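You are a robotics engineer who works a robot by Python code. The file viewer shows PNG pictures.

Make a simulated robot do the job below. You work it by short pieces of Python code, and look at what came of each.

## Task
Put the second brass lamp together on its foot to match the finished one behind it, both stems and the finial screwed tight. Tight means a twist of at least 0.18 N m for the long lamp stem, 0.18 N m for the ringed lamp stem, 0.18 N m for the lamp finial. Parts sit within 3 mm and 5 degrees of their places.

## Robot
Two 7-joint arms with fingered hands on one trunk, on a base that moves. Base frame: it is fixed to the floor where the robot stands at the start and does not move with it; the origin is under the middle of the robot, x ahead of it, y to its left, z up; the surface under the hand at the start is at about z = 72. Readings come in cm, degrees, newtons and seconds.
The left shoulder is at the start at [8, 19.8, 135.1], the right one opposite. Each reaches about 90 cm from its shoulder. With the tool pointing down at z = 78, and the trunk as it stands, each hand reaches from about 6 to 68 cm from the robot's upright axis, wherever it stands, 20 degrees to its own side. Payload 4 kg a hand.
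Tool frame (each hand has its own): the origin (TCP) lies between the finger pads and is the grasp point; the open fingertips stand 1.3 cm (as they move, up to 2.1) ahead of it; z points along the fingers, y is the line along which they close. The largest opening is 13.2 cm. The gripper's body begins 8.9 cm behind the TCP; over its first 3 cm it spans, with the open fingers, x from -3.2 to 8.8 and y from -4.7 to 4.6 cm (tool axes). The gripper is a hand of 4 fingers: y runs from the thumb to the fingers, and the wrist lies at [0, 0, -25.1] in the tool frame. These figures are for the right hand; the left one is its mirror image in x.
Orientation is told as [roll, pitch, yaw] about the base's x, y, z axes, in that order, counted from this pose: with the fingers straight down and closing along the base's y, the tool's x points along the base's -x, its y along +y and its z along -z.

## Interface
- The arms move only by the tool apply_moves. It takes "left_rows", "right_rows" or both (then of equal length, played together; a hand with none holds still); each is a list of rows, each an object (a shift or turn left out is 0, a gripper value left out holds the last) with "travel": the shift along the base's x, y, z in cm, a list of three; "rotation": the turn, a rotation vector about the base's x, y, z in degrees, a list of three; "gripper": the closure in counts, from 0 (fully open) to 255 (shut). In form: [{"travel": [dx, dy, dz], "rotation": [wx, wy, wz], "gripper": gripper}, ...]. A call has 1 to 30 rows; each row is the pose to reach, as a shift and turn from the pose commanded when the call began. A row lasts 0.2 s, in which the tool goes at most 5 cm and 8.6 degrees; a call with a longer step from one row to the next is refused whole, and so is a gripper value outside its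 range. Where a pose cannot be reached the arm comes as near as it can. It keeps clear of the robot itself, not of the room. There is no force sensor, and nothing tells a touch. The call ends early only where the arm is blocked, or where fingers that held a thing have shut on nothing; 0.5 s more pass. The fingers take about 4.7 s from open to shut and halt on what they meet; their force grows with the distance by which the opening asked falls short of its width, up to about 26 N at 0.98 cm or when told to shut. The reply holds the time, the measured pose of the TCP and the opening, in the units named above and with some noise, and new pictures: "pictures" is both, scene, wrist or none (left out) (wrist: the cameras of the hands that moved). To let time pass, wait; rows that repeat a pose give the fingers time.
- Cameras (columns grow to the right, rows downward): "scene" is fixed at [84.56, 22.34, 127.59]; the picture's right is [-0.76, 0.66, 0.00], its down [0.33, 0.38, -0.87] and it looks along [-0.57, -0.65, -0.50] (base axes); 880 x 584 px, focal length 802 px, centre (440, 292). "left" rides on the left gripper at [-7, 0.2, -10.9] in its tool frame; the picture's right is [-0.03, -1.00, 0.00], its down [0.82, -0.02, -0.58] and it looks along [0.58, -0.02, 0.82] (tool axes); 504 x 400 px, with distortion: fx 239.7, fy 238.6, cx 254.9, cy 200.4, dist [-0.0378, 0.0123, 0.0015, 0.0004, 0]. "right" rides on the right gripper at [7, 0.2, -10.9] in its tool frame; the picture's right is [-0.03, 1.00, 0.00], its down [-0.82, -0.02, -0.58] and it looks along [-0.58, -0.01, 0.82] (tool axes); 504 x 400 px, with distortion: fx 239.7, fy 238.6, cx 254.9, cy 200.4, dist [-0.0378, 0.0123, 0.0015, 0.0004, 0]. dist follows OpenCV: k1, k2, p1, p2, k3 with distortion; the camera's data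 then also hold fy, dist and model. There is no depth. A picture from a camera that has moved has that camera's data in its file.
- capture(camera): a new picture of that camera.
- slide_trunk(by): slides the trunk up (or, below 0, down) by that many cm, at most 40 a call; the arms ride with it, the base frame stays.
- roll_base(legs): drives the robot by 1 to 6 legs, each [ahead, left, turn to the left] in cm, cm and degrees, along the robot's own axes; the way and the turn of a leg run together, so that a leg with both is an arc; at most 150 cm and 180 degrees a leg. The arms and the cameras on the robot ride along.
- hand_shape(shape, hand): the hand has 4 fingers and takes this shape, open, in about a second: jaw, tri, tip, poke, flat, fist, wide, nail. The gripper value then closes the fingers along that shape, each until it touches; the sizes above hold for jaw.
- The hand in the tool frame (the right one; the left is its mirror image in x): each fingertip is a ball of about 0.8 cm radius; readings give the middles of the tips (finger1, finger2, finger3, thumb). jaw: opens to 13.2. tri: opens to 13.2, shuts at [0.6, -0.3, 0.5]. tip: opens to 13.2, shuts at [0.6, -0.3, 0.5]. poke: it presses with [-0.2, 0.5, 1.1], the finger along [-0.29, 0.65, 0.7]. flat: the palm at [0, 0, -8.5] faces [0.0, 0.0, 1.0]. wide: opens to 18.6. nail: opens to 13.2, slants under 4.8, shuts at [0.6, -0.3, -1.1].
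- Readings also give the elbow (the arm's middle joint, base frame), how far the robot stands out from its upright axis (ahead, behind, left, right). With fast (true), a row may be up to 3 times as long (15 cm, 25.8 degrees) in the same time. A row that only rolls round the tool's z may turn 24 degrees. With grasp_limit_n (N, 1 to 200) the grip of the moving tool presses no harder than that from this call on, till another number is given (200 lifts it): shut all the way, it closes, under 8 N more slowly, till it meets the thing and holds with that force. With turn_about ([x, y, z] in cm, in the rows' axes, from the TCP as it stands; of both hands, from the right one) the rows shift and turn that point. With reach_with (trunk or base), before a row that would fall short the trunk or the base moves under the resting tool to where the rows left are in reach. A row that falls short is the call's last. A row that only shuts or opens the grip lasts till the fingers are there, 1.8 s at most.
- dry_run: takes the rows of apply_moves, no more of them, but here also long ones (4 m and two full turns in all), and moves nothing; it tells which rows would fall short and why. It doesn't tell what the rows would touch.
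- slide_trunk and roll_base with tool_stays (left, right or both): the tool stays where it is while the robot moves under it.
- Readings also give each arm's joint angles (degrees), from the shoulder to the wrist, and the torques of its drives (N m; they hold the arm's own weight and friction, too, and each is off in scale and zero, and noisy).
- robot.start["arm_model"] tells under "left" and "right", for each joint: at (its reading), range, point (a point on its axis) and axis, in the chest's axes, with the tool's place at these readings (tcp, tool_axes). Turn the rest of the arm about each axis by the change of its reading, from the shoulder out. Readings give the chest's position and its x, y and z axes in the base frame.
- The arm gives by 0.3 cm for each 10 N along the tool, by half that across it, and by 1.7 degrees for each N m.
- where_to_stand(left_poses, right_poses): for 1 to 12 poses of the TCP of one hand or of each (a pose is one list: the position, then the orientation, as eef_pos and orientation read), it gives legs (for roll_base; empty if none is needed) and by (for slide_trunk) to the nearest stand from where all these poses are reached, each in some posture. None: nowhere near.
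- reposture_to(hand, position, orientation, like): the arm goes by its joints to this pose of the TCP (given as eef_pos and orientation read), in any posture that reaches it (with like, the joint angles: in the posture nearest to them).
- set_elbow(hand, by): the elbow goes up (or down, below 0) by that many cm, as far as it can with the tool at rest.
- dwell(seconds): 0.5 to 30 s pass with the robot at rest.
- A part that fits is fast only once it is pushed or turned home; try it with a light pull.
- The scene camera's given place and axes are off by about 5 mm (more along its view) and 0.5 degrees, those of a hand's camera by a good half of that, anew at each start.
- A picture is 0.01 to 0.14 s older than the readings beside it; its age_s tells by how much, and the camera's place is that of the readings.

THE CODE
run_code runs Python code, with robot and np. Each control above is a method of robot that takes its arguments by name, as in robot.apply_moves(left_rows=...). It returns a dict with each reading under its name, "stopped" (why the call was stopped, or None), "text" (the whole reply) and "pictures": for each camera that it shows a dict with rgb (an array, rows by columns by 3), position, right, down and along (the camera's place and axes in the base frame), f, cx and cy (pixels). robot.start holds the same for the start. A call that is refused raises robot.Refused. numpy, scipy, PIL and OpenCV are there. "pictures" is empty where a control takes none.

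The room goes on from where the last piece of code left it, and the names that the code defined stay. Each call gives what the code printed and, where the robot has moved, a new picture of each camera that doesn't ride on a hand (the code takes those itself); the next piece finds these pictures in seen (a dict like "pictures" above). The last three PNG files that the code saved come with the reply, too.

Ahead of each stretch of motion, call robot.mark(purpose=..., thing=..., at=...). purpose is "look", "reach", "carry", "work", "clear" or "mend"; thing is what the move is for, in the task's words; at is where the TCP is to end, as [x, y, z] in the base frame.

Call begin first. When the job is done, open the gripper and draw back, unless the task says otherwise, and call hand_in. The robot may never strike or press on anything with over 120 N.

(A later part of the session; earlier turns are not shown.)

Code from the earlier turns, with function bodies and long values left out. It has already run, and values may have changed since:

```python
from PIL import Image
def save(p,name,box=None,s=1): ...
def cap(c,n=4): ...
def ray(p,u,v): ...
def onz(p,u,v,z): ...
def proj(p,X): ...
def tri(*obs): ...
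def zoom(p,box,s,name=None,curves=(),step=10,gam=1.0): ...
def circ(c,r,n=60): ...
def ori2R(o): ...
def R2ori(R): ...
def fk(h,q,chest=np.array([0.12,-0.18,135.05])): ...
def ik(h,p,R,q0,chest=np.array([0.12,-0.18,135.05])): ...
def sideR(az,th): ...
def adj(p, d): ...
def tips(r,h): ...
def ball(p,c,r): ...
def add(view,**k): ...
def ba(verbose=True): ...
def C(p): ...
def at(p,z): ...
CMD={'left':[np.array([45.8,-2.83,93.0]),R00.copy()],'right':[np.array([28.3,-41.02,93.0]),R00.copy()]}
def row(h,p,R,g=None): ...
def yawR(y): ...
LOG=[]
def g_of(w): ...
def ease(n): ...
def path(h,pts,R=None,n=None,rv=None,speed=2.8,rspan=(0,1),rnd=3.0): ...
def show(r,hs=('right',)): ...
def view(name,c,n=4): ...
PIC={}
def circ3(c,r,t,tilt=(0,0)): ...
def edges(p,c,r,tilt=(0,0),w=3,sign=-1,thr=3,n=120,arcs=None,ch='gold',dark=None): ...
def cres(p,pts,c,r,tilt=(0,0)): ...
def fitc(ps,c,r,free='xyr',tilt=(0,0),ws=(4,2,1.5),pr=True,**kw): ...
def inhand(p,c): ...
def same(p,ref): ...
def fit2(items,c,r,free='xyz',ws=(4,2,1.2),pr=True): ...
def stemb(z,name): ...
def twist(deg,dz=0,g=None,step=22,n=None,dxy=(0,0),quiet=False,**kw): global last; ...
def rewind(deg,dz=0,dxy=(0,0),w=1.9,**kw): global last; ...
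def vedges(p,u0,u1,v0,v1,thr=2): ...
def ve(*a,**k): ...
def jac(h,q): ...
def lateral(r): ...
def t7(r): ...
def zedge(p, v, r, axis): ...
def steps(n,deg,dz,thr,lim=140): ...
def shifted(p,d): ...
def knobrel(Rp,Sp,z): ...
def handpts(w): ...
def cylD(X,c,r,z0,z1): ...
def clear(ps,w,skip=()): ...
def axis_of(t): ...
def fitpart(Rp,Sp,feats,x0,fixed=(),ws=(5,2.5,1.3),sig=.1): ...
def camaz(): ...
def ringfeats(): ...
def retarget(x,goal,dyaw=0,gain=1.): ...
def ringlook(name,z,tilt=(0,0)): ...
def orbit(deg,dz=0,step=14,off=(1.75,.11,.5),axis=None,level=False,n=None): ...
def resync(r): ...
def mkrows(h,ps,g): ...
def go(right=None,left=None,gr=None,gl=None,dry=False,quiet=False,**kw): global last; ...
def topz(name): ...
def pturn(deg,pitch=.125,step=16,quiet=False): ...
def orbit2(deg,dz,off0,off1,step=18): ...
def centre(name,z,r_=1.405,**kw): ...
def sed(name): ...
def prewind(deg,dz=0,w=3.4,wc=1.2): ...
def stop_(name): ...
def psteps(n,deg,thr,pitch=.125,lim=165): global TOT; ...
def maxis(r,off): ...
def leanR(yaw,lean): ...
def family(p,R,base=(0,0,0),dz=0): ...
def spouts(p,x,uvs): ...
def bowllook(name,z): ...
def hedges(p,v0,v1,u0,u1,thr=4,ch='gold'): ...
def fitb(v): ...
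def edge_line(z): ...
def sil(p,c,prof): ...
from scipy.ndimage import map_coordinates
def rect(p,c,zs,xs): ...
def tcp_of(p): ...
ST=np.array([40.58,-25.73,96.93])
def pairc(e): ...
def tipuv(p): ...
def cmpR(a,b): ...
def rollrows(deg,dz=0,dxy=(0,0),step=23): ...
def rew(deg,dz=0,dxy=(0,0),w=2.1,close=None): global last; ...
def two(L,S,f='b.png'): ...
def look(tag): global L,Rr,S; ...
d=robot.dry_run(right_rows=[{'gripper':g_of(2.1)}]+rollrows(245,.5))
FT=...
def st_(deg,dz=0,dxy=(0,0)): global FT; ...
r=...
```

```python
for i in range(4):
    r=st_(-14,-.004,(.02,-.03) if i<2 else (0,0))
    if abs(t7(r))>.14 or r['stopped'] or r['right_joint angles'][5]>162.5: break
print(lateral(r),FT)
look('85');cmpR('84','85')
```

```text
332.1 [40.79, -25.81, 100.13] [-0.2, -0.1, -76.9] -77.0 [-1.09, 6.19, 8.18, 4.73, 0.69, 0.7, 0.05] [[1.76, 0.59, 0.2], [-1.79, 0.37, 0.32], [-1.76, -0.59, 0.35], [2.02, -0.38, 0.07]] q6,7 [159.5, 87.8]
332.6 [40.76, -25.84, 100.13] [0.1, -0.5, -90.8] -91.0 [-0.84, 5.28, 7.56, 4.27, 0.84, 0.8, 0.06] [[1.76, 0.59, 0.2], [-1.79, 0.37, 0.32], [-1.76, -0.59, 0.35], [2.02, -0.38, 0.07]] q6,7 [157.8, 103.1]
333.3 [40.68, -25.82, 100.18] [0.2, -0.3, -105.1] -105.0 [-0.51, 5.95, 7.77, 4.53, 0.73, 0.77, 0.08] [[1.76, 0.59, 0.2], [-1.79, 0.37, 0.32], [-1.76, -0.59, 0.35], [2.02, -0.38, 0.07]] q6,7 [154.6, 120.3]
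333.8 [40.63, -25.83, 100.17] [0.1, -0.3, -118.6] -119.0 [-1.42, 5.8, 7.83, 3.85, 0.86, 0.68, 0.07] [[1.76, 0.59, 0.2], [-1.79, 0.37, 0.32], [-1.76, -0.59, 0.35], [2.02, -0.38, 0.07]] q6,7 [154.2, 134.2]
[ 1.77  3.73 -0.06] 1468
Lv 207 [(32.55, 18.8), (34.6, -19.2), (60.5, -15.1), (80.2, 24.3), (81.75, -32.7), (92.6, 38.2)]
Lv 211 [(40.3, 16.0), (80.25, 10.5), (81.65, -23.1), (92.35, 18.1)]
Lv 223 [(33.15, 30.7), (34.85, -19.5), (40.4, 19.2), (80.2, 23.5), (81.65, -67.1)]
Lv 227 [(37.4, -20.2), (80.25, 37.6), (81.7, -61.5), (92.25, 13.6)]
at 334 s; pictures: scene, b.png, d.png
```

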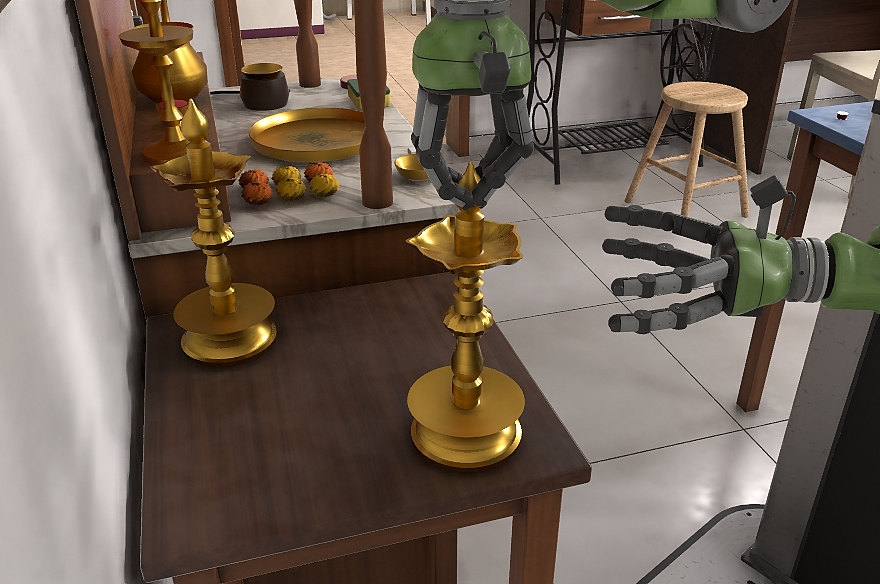

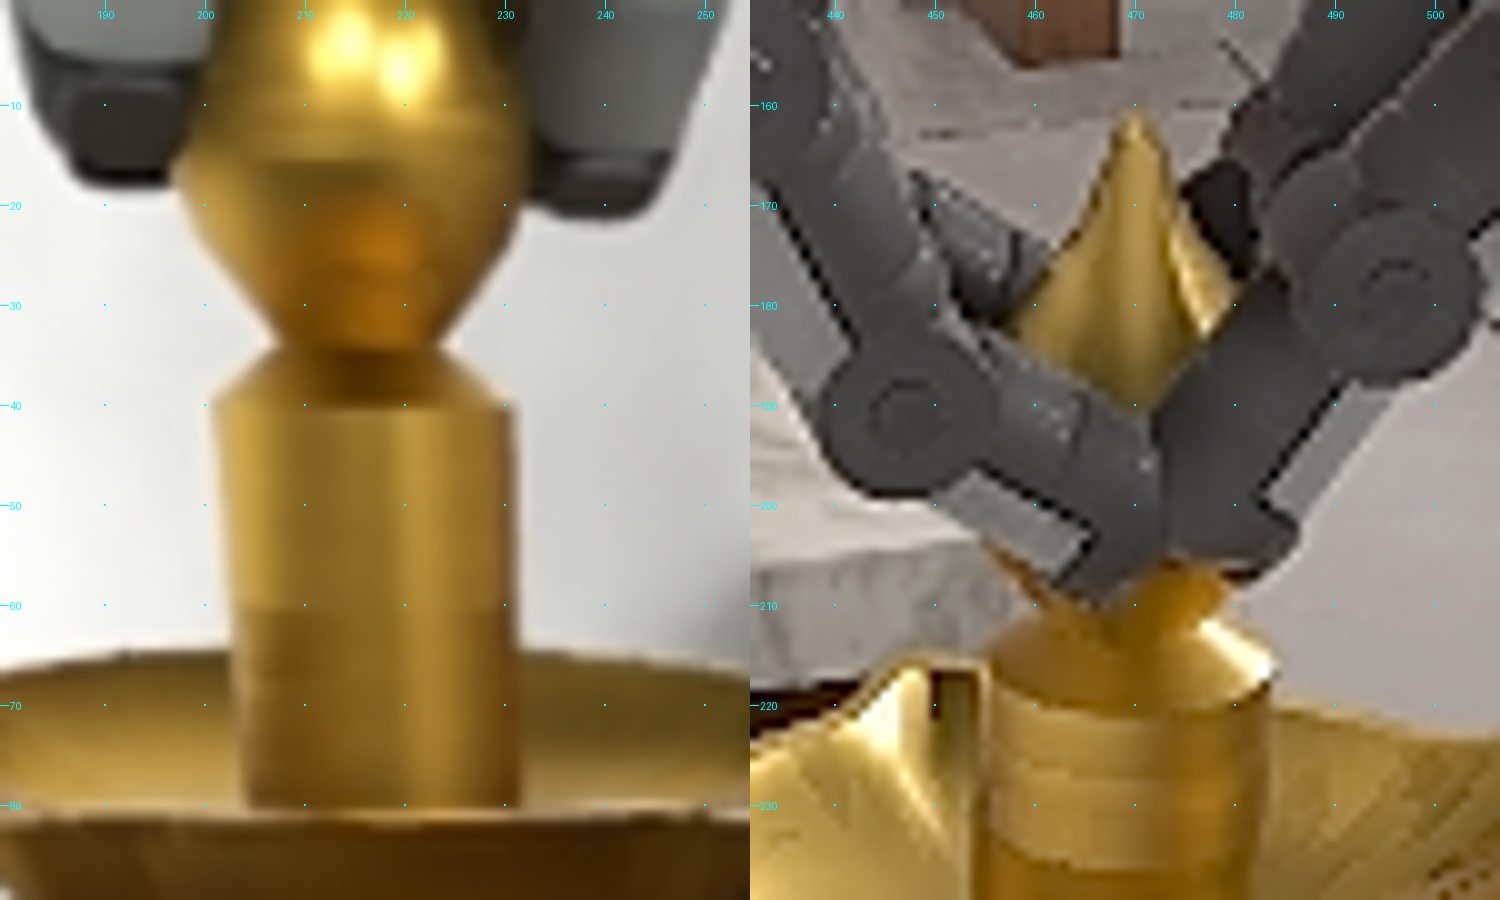

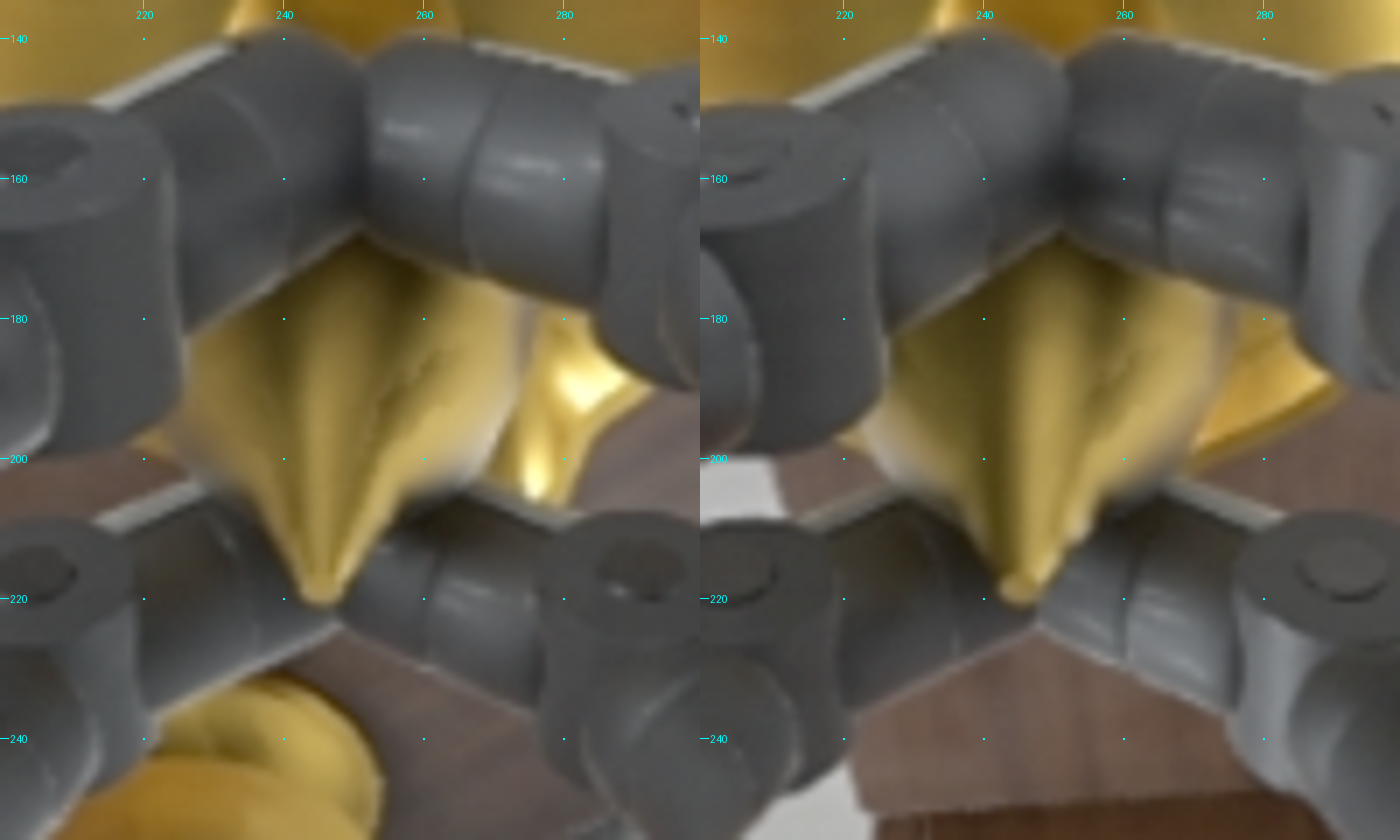

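```python
dz=100.03-CMD['right'][0][2]
r=rew(190,dz,(-.03,-.01),close=255)
if not r['stopped']:
    view('R86','right',3)
    pull=(r['right_joint torques'][3]-6.9)/.29;dz=-np.clip((pull+8)*.03,0,.5);print('pull',pull,dz)
    for i in range(7):
        r=st_(-14,dz/2 if i<2 else -.004)
        if abs(t7(r))>.16 or r['stopped']: break
    print(lateral(r),FT)
    look('87');cmpR('86','87')
```

```text
t 338.3 stopped None chest [-4.47, -0.03, 142.95]
right [40.43, -25.63, 100.07] [-0.2, -0.1, 71.0] cmd [ 40.6  -25.64 100.03] [ 0.  0. 71.] w 0.62
  tips [[1.76, 0.74, 0.47], [-1.82, 0.42, 0.21], [-1.85, -0.83, 0.35], [2.04, -0.28, 0.11]]
  q [9.2, -30.9, 82.8, 52.6, 132.2, 131.4, -38.1] tau [0.82, 7.84, 12.6, 6.62, -0.37, -0.43, -0.04]
[ 0.51 -1.72  0.05]
pull -0.9655172413793113 -0.21103448275862066
339.0 [40.5, -25.62, 100.0] [-0.2, -0.2, 57.1] 57.0 [1.01, 6.5, 11.05, 5.11, -0.67, -0.48, 0.03] [[1.8, 0.64, 0.37], [-1.82, 0.35, 0.24], [-1.75, -0.76, 0.28], [2.04, -0.28, 0.11]] q6,7 [133.1, -25.2]
339.5 [40.52, -25.61, 99.99] [-0.3, -0.3, 43.3] 43.0 [1.05, 6.24, 10.08, 4.92, -0.67, -0.53, 0.07] [[1.7, 0.61, 0.45], [-1.82, 0.35, 0.24], [-1.75, -0.76, 0.28], [2.04, -0.28, 0.11]] q6,7 [134.6, -12.4]
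340.2 [40.55, -25.6, 99.98] [0.0, -0.3, 28.9] 29.0 [1.24, 6.43, 10.04, 4.99, -0.54, -0.61, 0.03] [[1.74, 0.61, 0.29], [-1.82, 0.35, 0.24], [-1.75, -0.76, 0.28], [2.04, -0.28, 0.11]] q6,7 [136.6, 0.5]
340.9 [40.67, -25.65, 100.26] [-0.2, -0.2, 15.1] 15.0 [0.11, 4.67, 7.79, 4.03, -0.3, -0.36, 0.11] [[1.79, 0.65, 0.61], [-1.82, 0.29, 0.38], [-1.84, -0.69, 0.5], [1.99, -0.29, 0.32]] q6,7 [138.9, 12.9]
341.7 [40.69, -25.66, 100.24] [0.0, -0.4, 1.1] 1.0 [0.54, 5.09, 8.65, 4.21, -0.29, -0.31, 0.08] [[1.9, 0.62, 0.45], [-1.82, 0.29, 0.38], [-1.84, -0.69, 0.5], [1.99, -0.29, 0.32]] q6,7 [140.5, 25.6]
342.3 [40.72, -25.67, 100.23] [-0.2, -0.3, -12.9] -13.0 [0.15, 4.59, 7.44, 3.48, -0.35, -0.15, 0.13] [[1.9, 0.62, 0.45], [-1.73, 0.27, 0.36], [-1.84, -0.69, 0.5], [1.99, -0.29, 0.32]] q6,7 [142.4, 38.3]
342.8 [40.72, -25.68, 100.23] [0.0, -0.5, -26.8] -27.0 [0.27, 4.42, 6.94, 3.22, -0.19, -0.03, 0.23] [[1.9, 0.62, 0.45], [-1.86, 0.27, 0.4], [-1.82, -0.55, 0.56], [1.99, -0.29, 0.32]] q6,7 [144.2, 50.6]
[ 0.31 -0.41 -0.22] 1566
Lv 207 [(33.1, 30.1), (35.65, -33.3), (80.45, 22.6), (82.5, -29.3), (92.85, 37.5)]
Lv 211 [(41.0, 15.3), (82.7, -16.1), (92.65, 17.3)]
Lv 223 [(34.75, 17.1), (41.3, 20.5), (81.0, 17.7), (82.65, -59.5), (92.65, 15.3)]
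Lv 227 [(30.85, 37.5), (37.6, -21.7), (40.95, -11.2), (81.0, 17.4), (82.65, -44.1), (92.6, 14.8)]
at 343 s; pictures: scene, b.png, d.png
```

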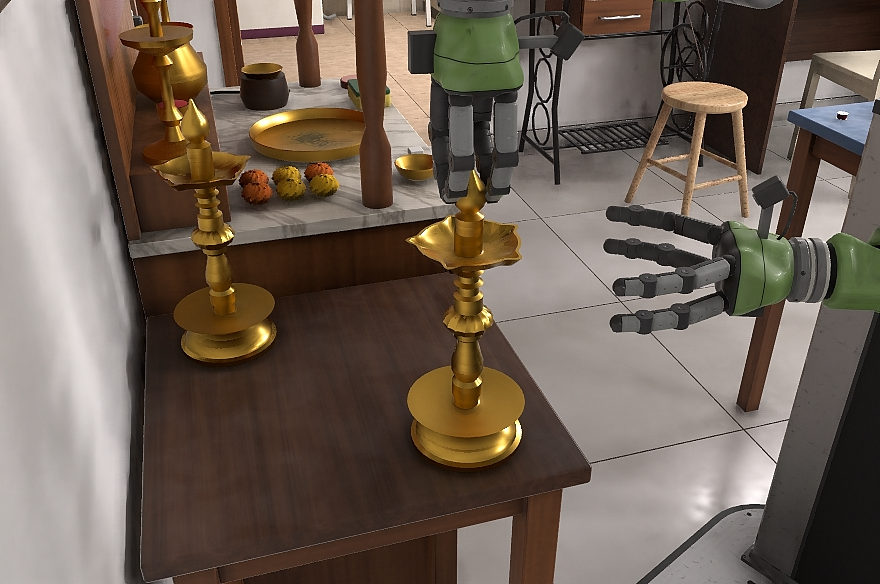

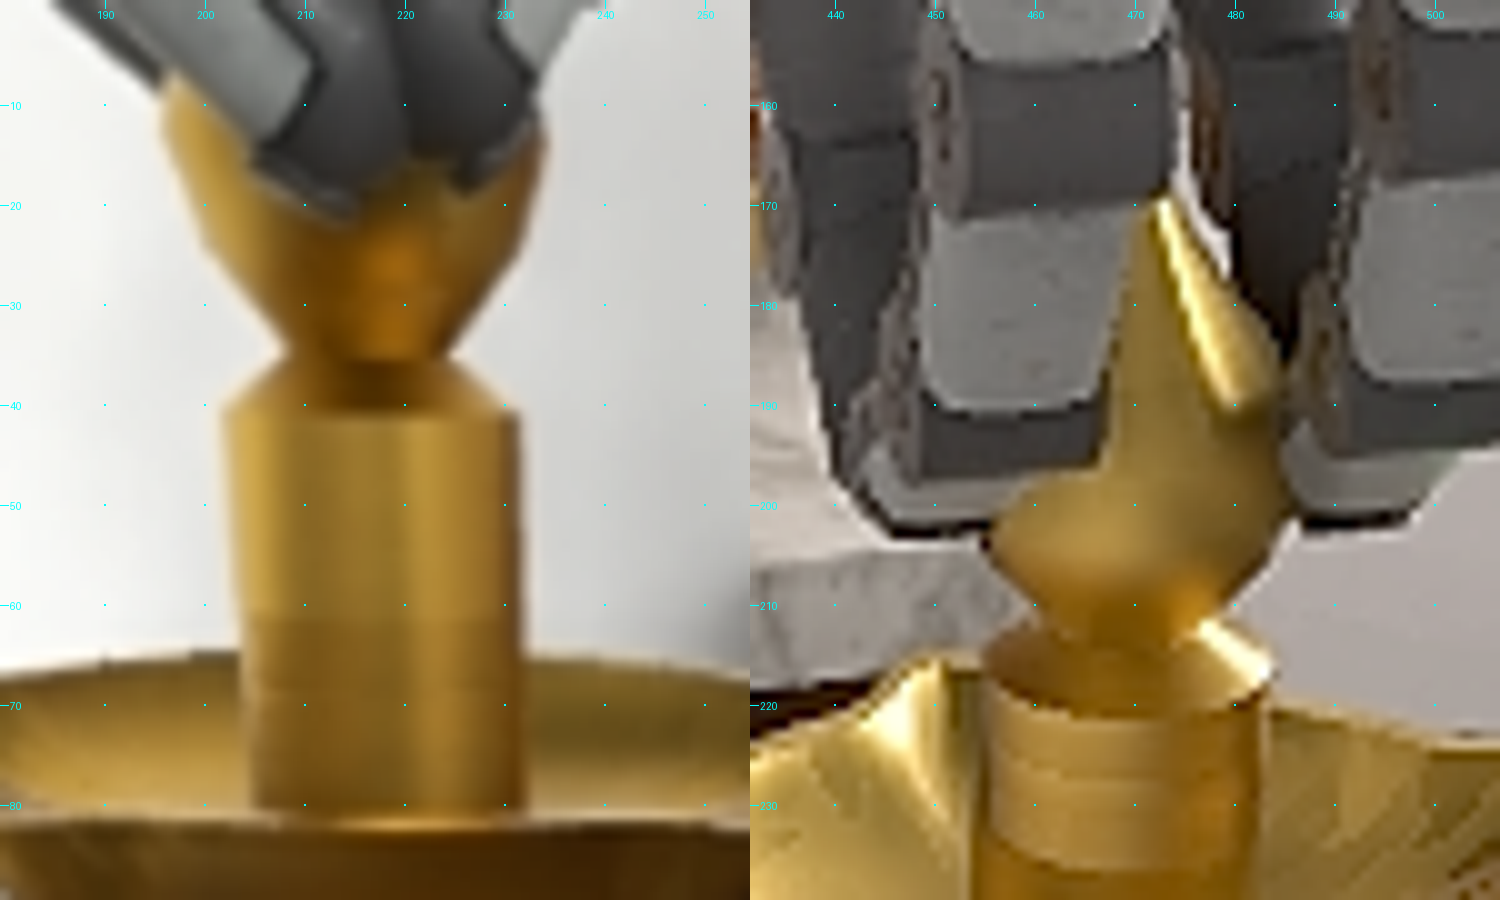

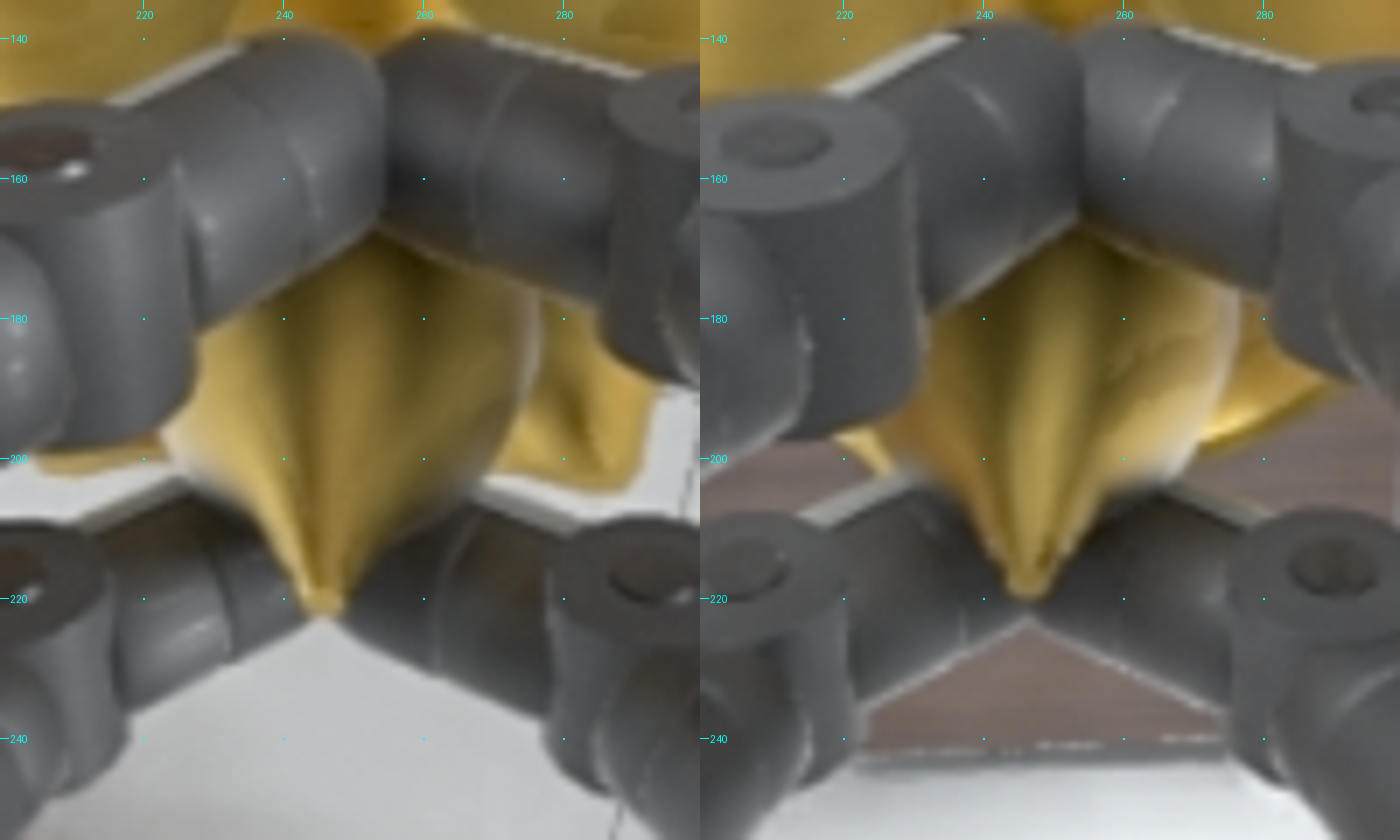

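```python
for i in range(3):
    r=st_(-7,-.01)
    if abs(t7(r))>.36 or r['stopped']: break
print(lateral(r),FT)
look('88');cmpR('87','88')
W=Image.new('RGB',(1680,1120))
for i,k in enumerate(['S85','S87','S88']): W.paste(zoom(PIC[k],(398,200,538,480),4,step=20,gam=.8),(i*560,0))
W.save('e.png')
```

```text
343.4 [40.71, -25.62, 100.16] [-0.1, -0.2, -33.5] -34.0 [0.82, 4.26, 7.0, 3.2, -0.67, -0.21, 0.27] [[1.9, 0.62, 0.45], [-1.86, 0.27, 0.4], [-1.82, -0.55, 0.56], [1.99, -0.29, 0.32]] q6,7 [145.6, 56.1]
343.9 [40.71, -25.63, 100.16] [0.1, -0.1, -40.3] -41.0 [1.37, 3.03, 7.0, 2.68, -0.51, 0.16, 0.27] [[1.9, 0.62, 0.45], [-1.8, 0.44, 0.37], [-1.82, -0.55, 0.56], [1.99, -0.29, 0.32]] q6,7 [146.6, 62.3]
344.7 [40.73, -25.62, 100.16] [0.3, -0.4, -47.3] -48.0 [0.68, 3.69, 6.67, 3.35, -0.11, 0.22, 0.37] [[1.84, 0.51, 0.47], [-1.8, 0.44, 0.37], [-1.81, -0.48, 0.49], [1.96, -0.36, 0.36]] q6,7 [147.5, 68.5]
[-0.57  0.13 -0.36] 1587
Lv 207 [(33.2, 31.1), (35.5, -32.9), (61.4, -13.8), (80.35, 33.2), (82.0, -28.1), (92.8, 35.2)]
Lv 211 [(40.85, 15.2), (92.6, 15.9)]
Lv 223 [(34.3, 19.7), (41.0, 21.0), (80.95, 19.3), (82.65, -60.2), (92.65, 11.6)]
Lv 227 [(31.0, 30.8), (37.7, -20.5), (40.65, -14.8), (80.55, 25.5), (82.6, -49.3), (92.65, 12.1)]
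at 345 s; pictures: scene, b.png, d.png, e.png
```

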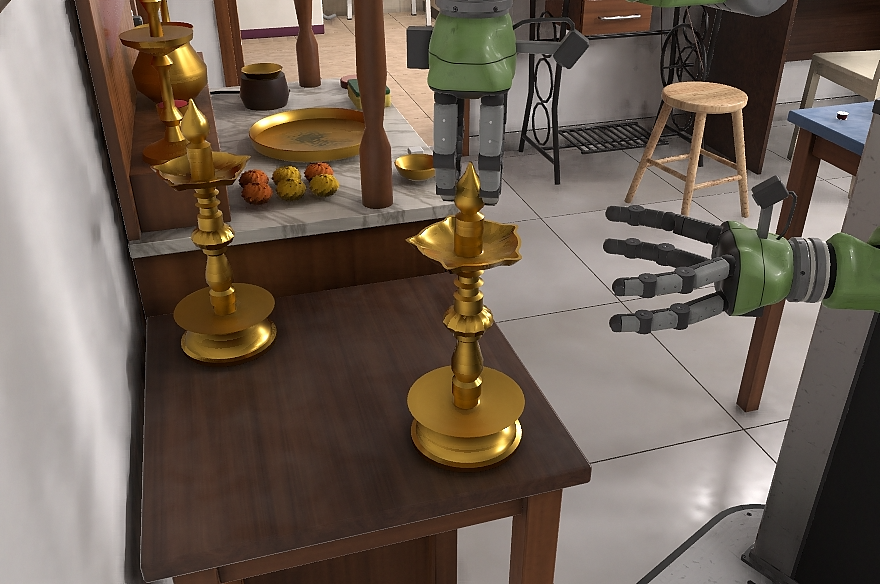

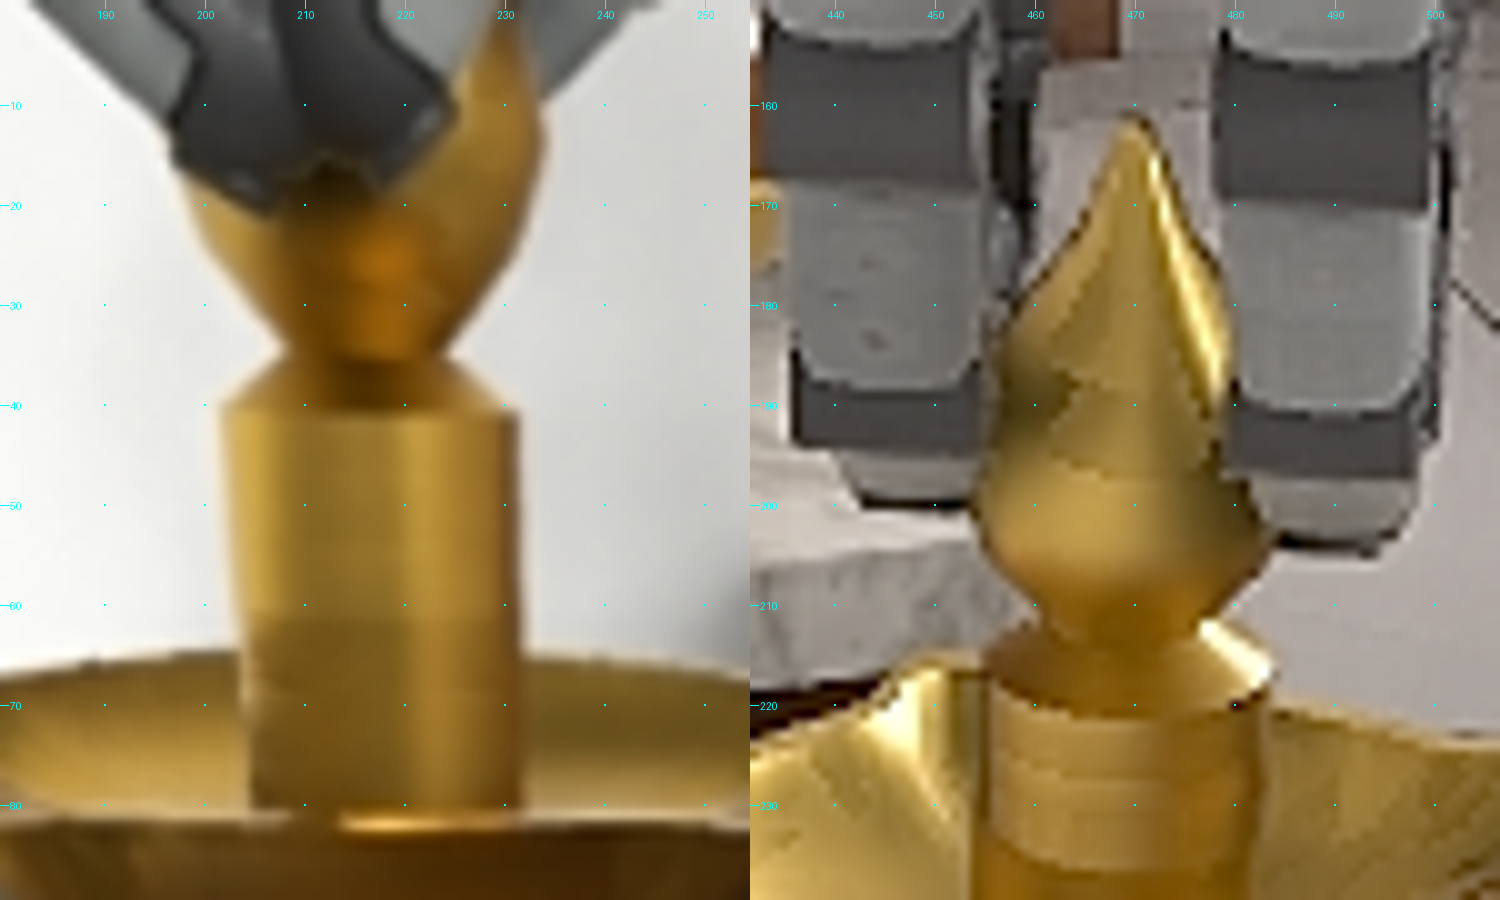

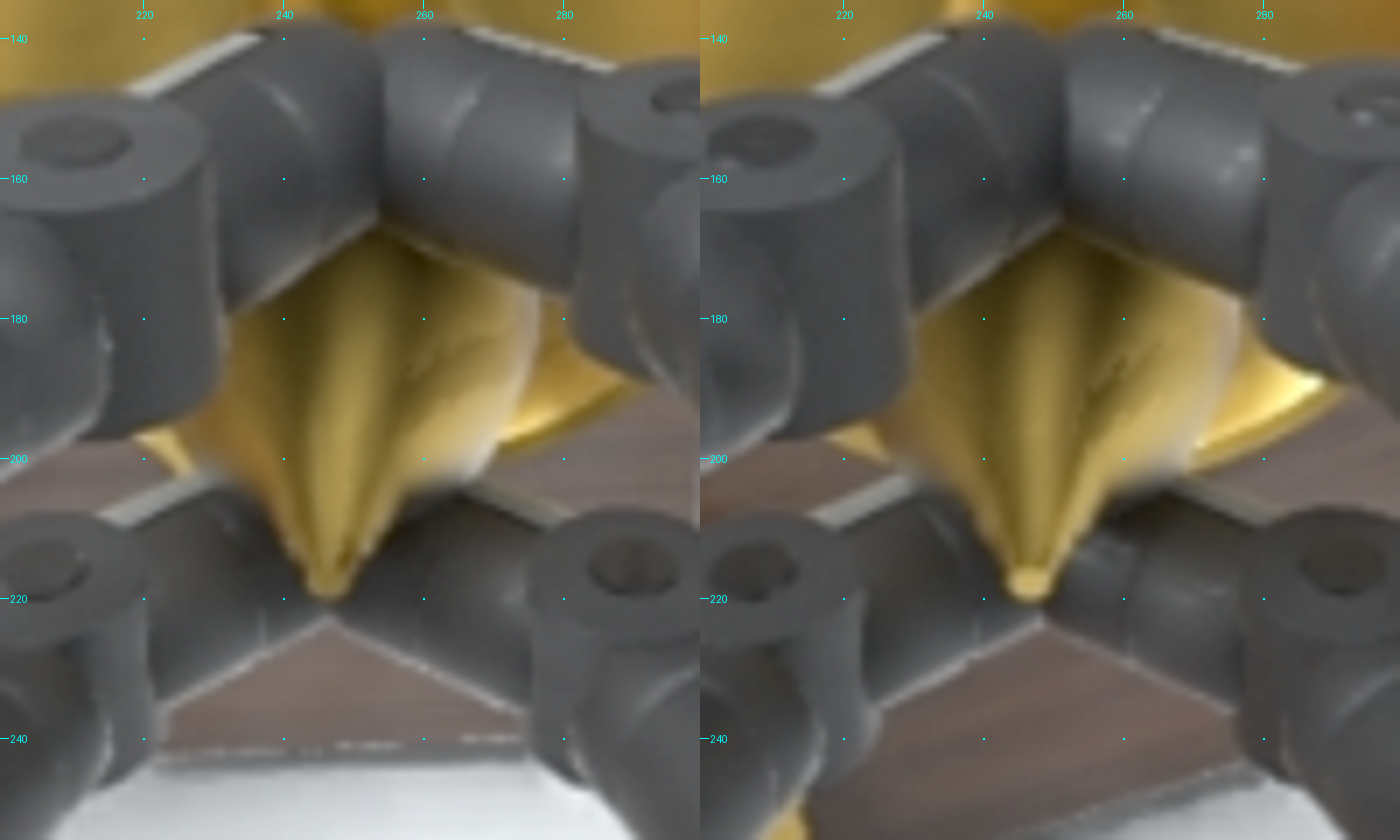

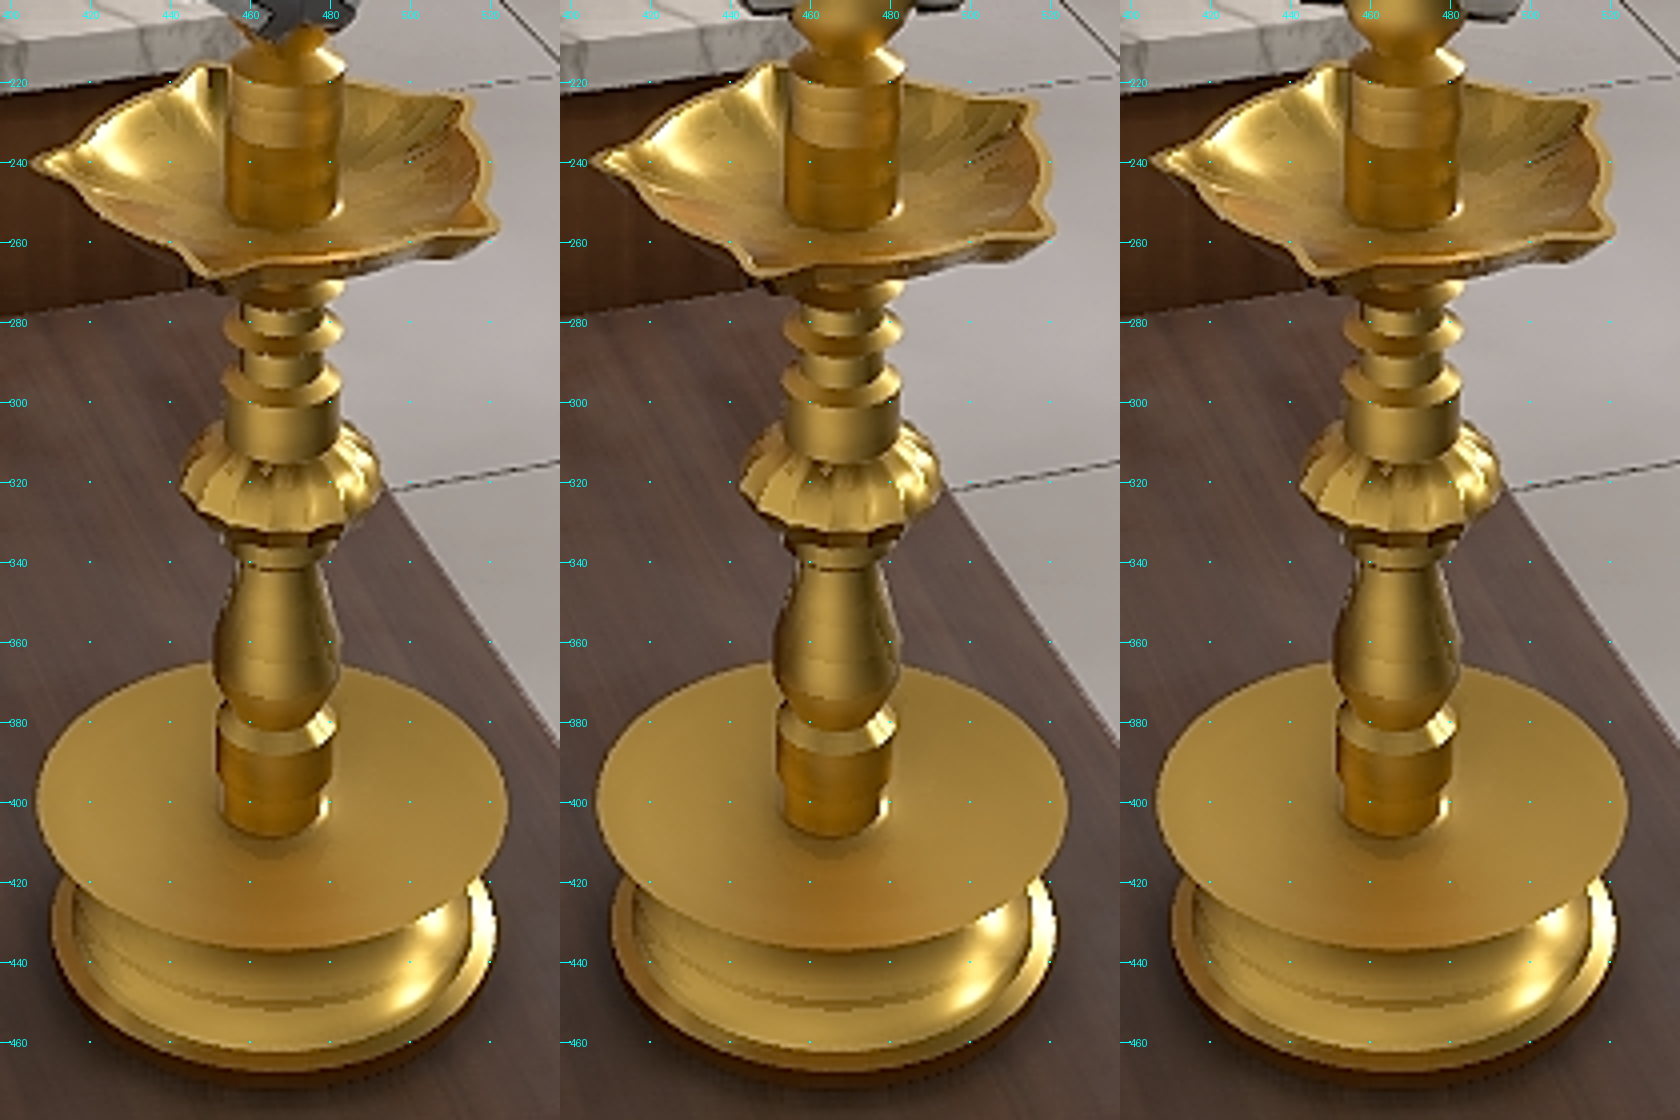

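```python
from scipy.ndimage import gaussian_filter1d
def arcprof(p,zs,r=1.3,az=(-10,100),cx=ST[:2]):
    p=same(p,PIC['S62']);t=np.radians(np.linspace(*az,40));Y=p['rgb'].astype(float)@[.2,.5,.8]
    return np.array([map_coordinates(Y,proj(p,np.c_[cx[0]+r*np.cos(t),cx[1]+r*np.sin(t),np.full(40,z)]).T[::-1],order=1).mean() for z in zs])
zs=np.arange(95.3,98.4,.005)
for k,ft in [('S72',120),('S74',120),('S75',400),('S77',700),('S79',985),('S81',1215),('S83',1310),('S84',1412),('S85',1468),('S87',1566),('S88',1587)]:
    g=np.gradient(gaussian_filter1d(arcprof(PIC[k],zs),8),.005)
    m=zs>97.0;i=np.argmin(np.where(m,g,0));m2=(zs>95.6)&(zs<96.45);j=np.argmax(np.where(m2,g,-1e9))
    print(k,ft,'collar top %.3f'%zs[i],' +pitch %.3f'%(zs[i]+ft/3600),' seam %.3f'%zs[j],round(g[i]),round(g[j]))
for i in list(range(36,48))+list(range(71,86)): print(i,R2ori(LOG[i][1]['right'][1])[2].round(0),LOG[i][0]['right_joint torques'][6],LOG[i][0]['right_gripper_width'])
```

```text
S72 120 collar top 97.895  +pitch 97.928  seam 96.380 -412 625
S74 120 collar top 97.900  +pitch 97.933  seam 96.385 -517 647
S75 400 collar top 97.805  +pitch 97.916  seam 96.295 -326 735
S77 700 collar top 97.755  +pitch 97.949  seam 96.210 -270 682
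S79 985 collar top 97.680  +pitch 97.954  seam 96.140 -330 553
S81 1215 collar top 97.595  +pitch 97.932  seam 96.105 -313 447
S83 1310 collar top 98.355  +pitch 98.719  seam 96.080 -116 308
S84 1412 collar top 97.545  +pitch 97.937  seam 96.030 -103 247
S85 1468 collar top 97.520  +pitch 97.928  seam 96.010 -137 250
S87 1566 collar top 97.490  +pitch 97.925  seam 95.995 -219 248
S88 1587 collar top 97.490  +pitch 97.931  seam 95.995 -192 234
36 122.0 -0.01 0.68
37 99.0 0.0 0.54
38 76.0 -0.01 0.56
39 53.0 0.06 0.57
40 30.0 -0.01 0.57
41 -8.0 0.05 0.54
42 -46.0 0.02 0.54
43 -84.0 0.05 0.54
44 -122.0 0.29 0.51
45 -122.0 0.26 0.51
46 -132.0 0.54 0.5
47 -132.0 0.08 3.02
71 -145.0 -0.05 2.64
72 150.0 0.02 2.26
73 -55.0 0.17 2.28
74 -62.0 0.24 2.18
75 -69.0 0.27 2.19
76 -78.0 0.13 2.31
77 -87.0 0.22 2.19
78 -47.0 0.0 3.53
79 -47.0 0.0 1.47
80 -55.0 0.24 1.47
81 -63.0 0.37 1.47
82 -71.0 0.52 1.47
83 -71.0 -0.02 3.84
84 -24.0 0.0 3.84
85 -24.0 -0.02 3.22
at 345 s; pictures: none, as the robot has not moved
```

```python
for i in range(2):
    r=st_(-8,-.05)
    if abs(t7(r))>.46 or r['stopped']: break
print(lateral(r),FT)
look('89');cmpR('88','89')
for k in ['S88','S89']:
    g=np.gradient(gaussian_filter1d(arcprof(PIC[k],zs),8),.005);m=(zs>97.0)&(zs<98);i=np.argmin(np.where(m,g,0));m2=(zs>95.6)&(zs<96.45);j=np.argmax(np.where(m2,g,-1e9));print(k,zs[i],zs[j])
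W=Image.new('RGB',(1680,1120))
for i,k in enumerate(['S87','S88','S89']): W.paste(zoom(PIC[k],(398,200,538,480),4,step=20,gam=.8),(i*560,0))
W.save('e.png')
```

```text
345.2 [40.73, -25.62, 100.16] [-0.2, -0.2, -55.2] -56.0 [0.23, 4.15, 6.64, 2.93, 0.05, 0.44, 0.41] [[1.83, 0.48, 0.51], [-1.8, 0.44, 0.37], [-1.81, -0.48, 0.49], [2.0, -0.42, 0.32]] q6,7 [148.0, 76.1]
345.8 [40.73, -25.63, 100.15] [0.2, -0.3, -63.0] -64.0 [0.57, 3.48, 6.08, 2.16, -0.06, 0.49, 0.58] [[1.83, 0.48, 0.51], [-1.85, 0.52, 0.4], [-1.8, -0.39, 0.59], [2.01, -0.49, 0.38]] q6,7 [149.0, 83.0]
[-0.92  0.83 -0.57] 1603
Lv 207 [(33.45, 29.9), (35.7, -32.3), (61.5, -11.6), (81.05, 23.8), (82.7, -30.7), (93.05, 35.6)]
Lv 211 [(81.2, 15.1), (82.7, -22.0), (92.9, 14.6)]
Lv 223 [(34.55, 19.7), (41.4, 22.7), (81.2, 38.7), (82.7, -78.6), (92.8, 14.1)]
Lv 227 [(30.95, 27.0), (38.3, -24.0), (41.25, -14.5), (81.0, 23.1), (82.65, -55.3), (92.65, 14.0)]
S88 97.489999999998 95.99499999999937
S89 97.489999999998 95.98999999999937
at 346 s; pictures: scene, b.png, d.png, e.png
```

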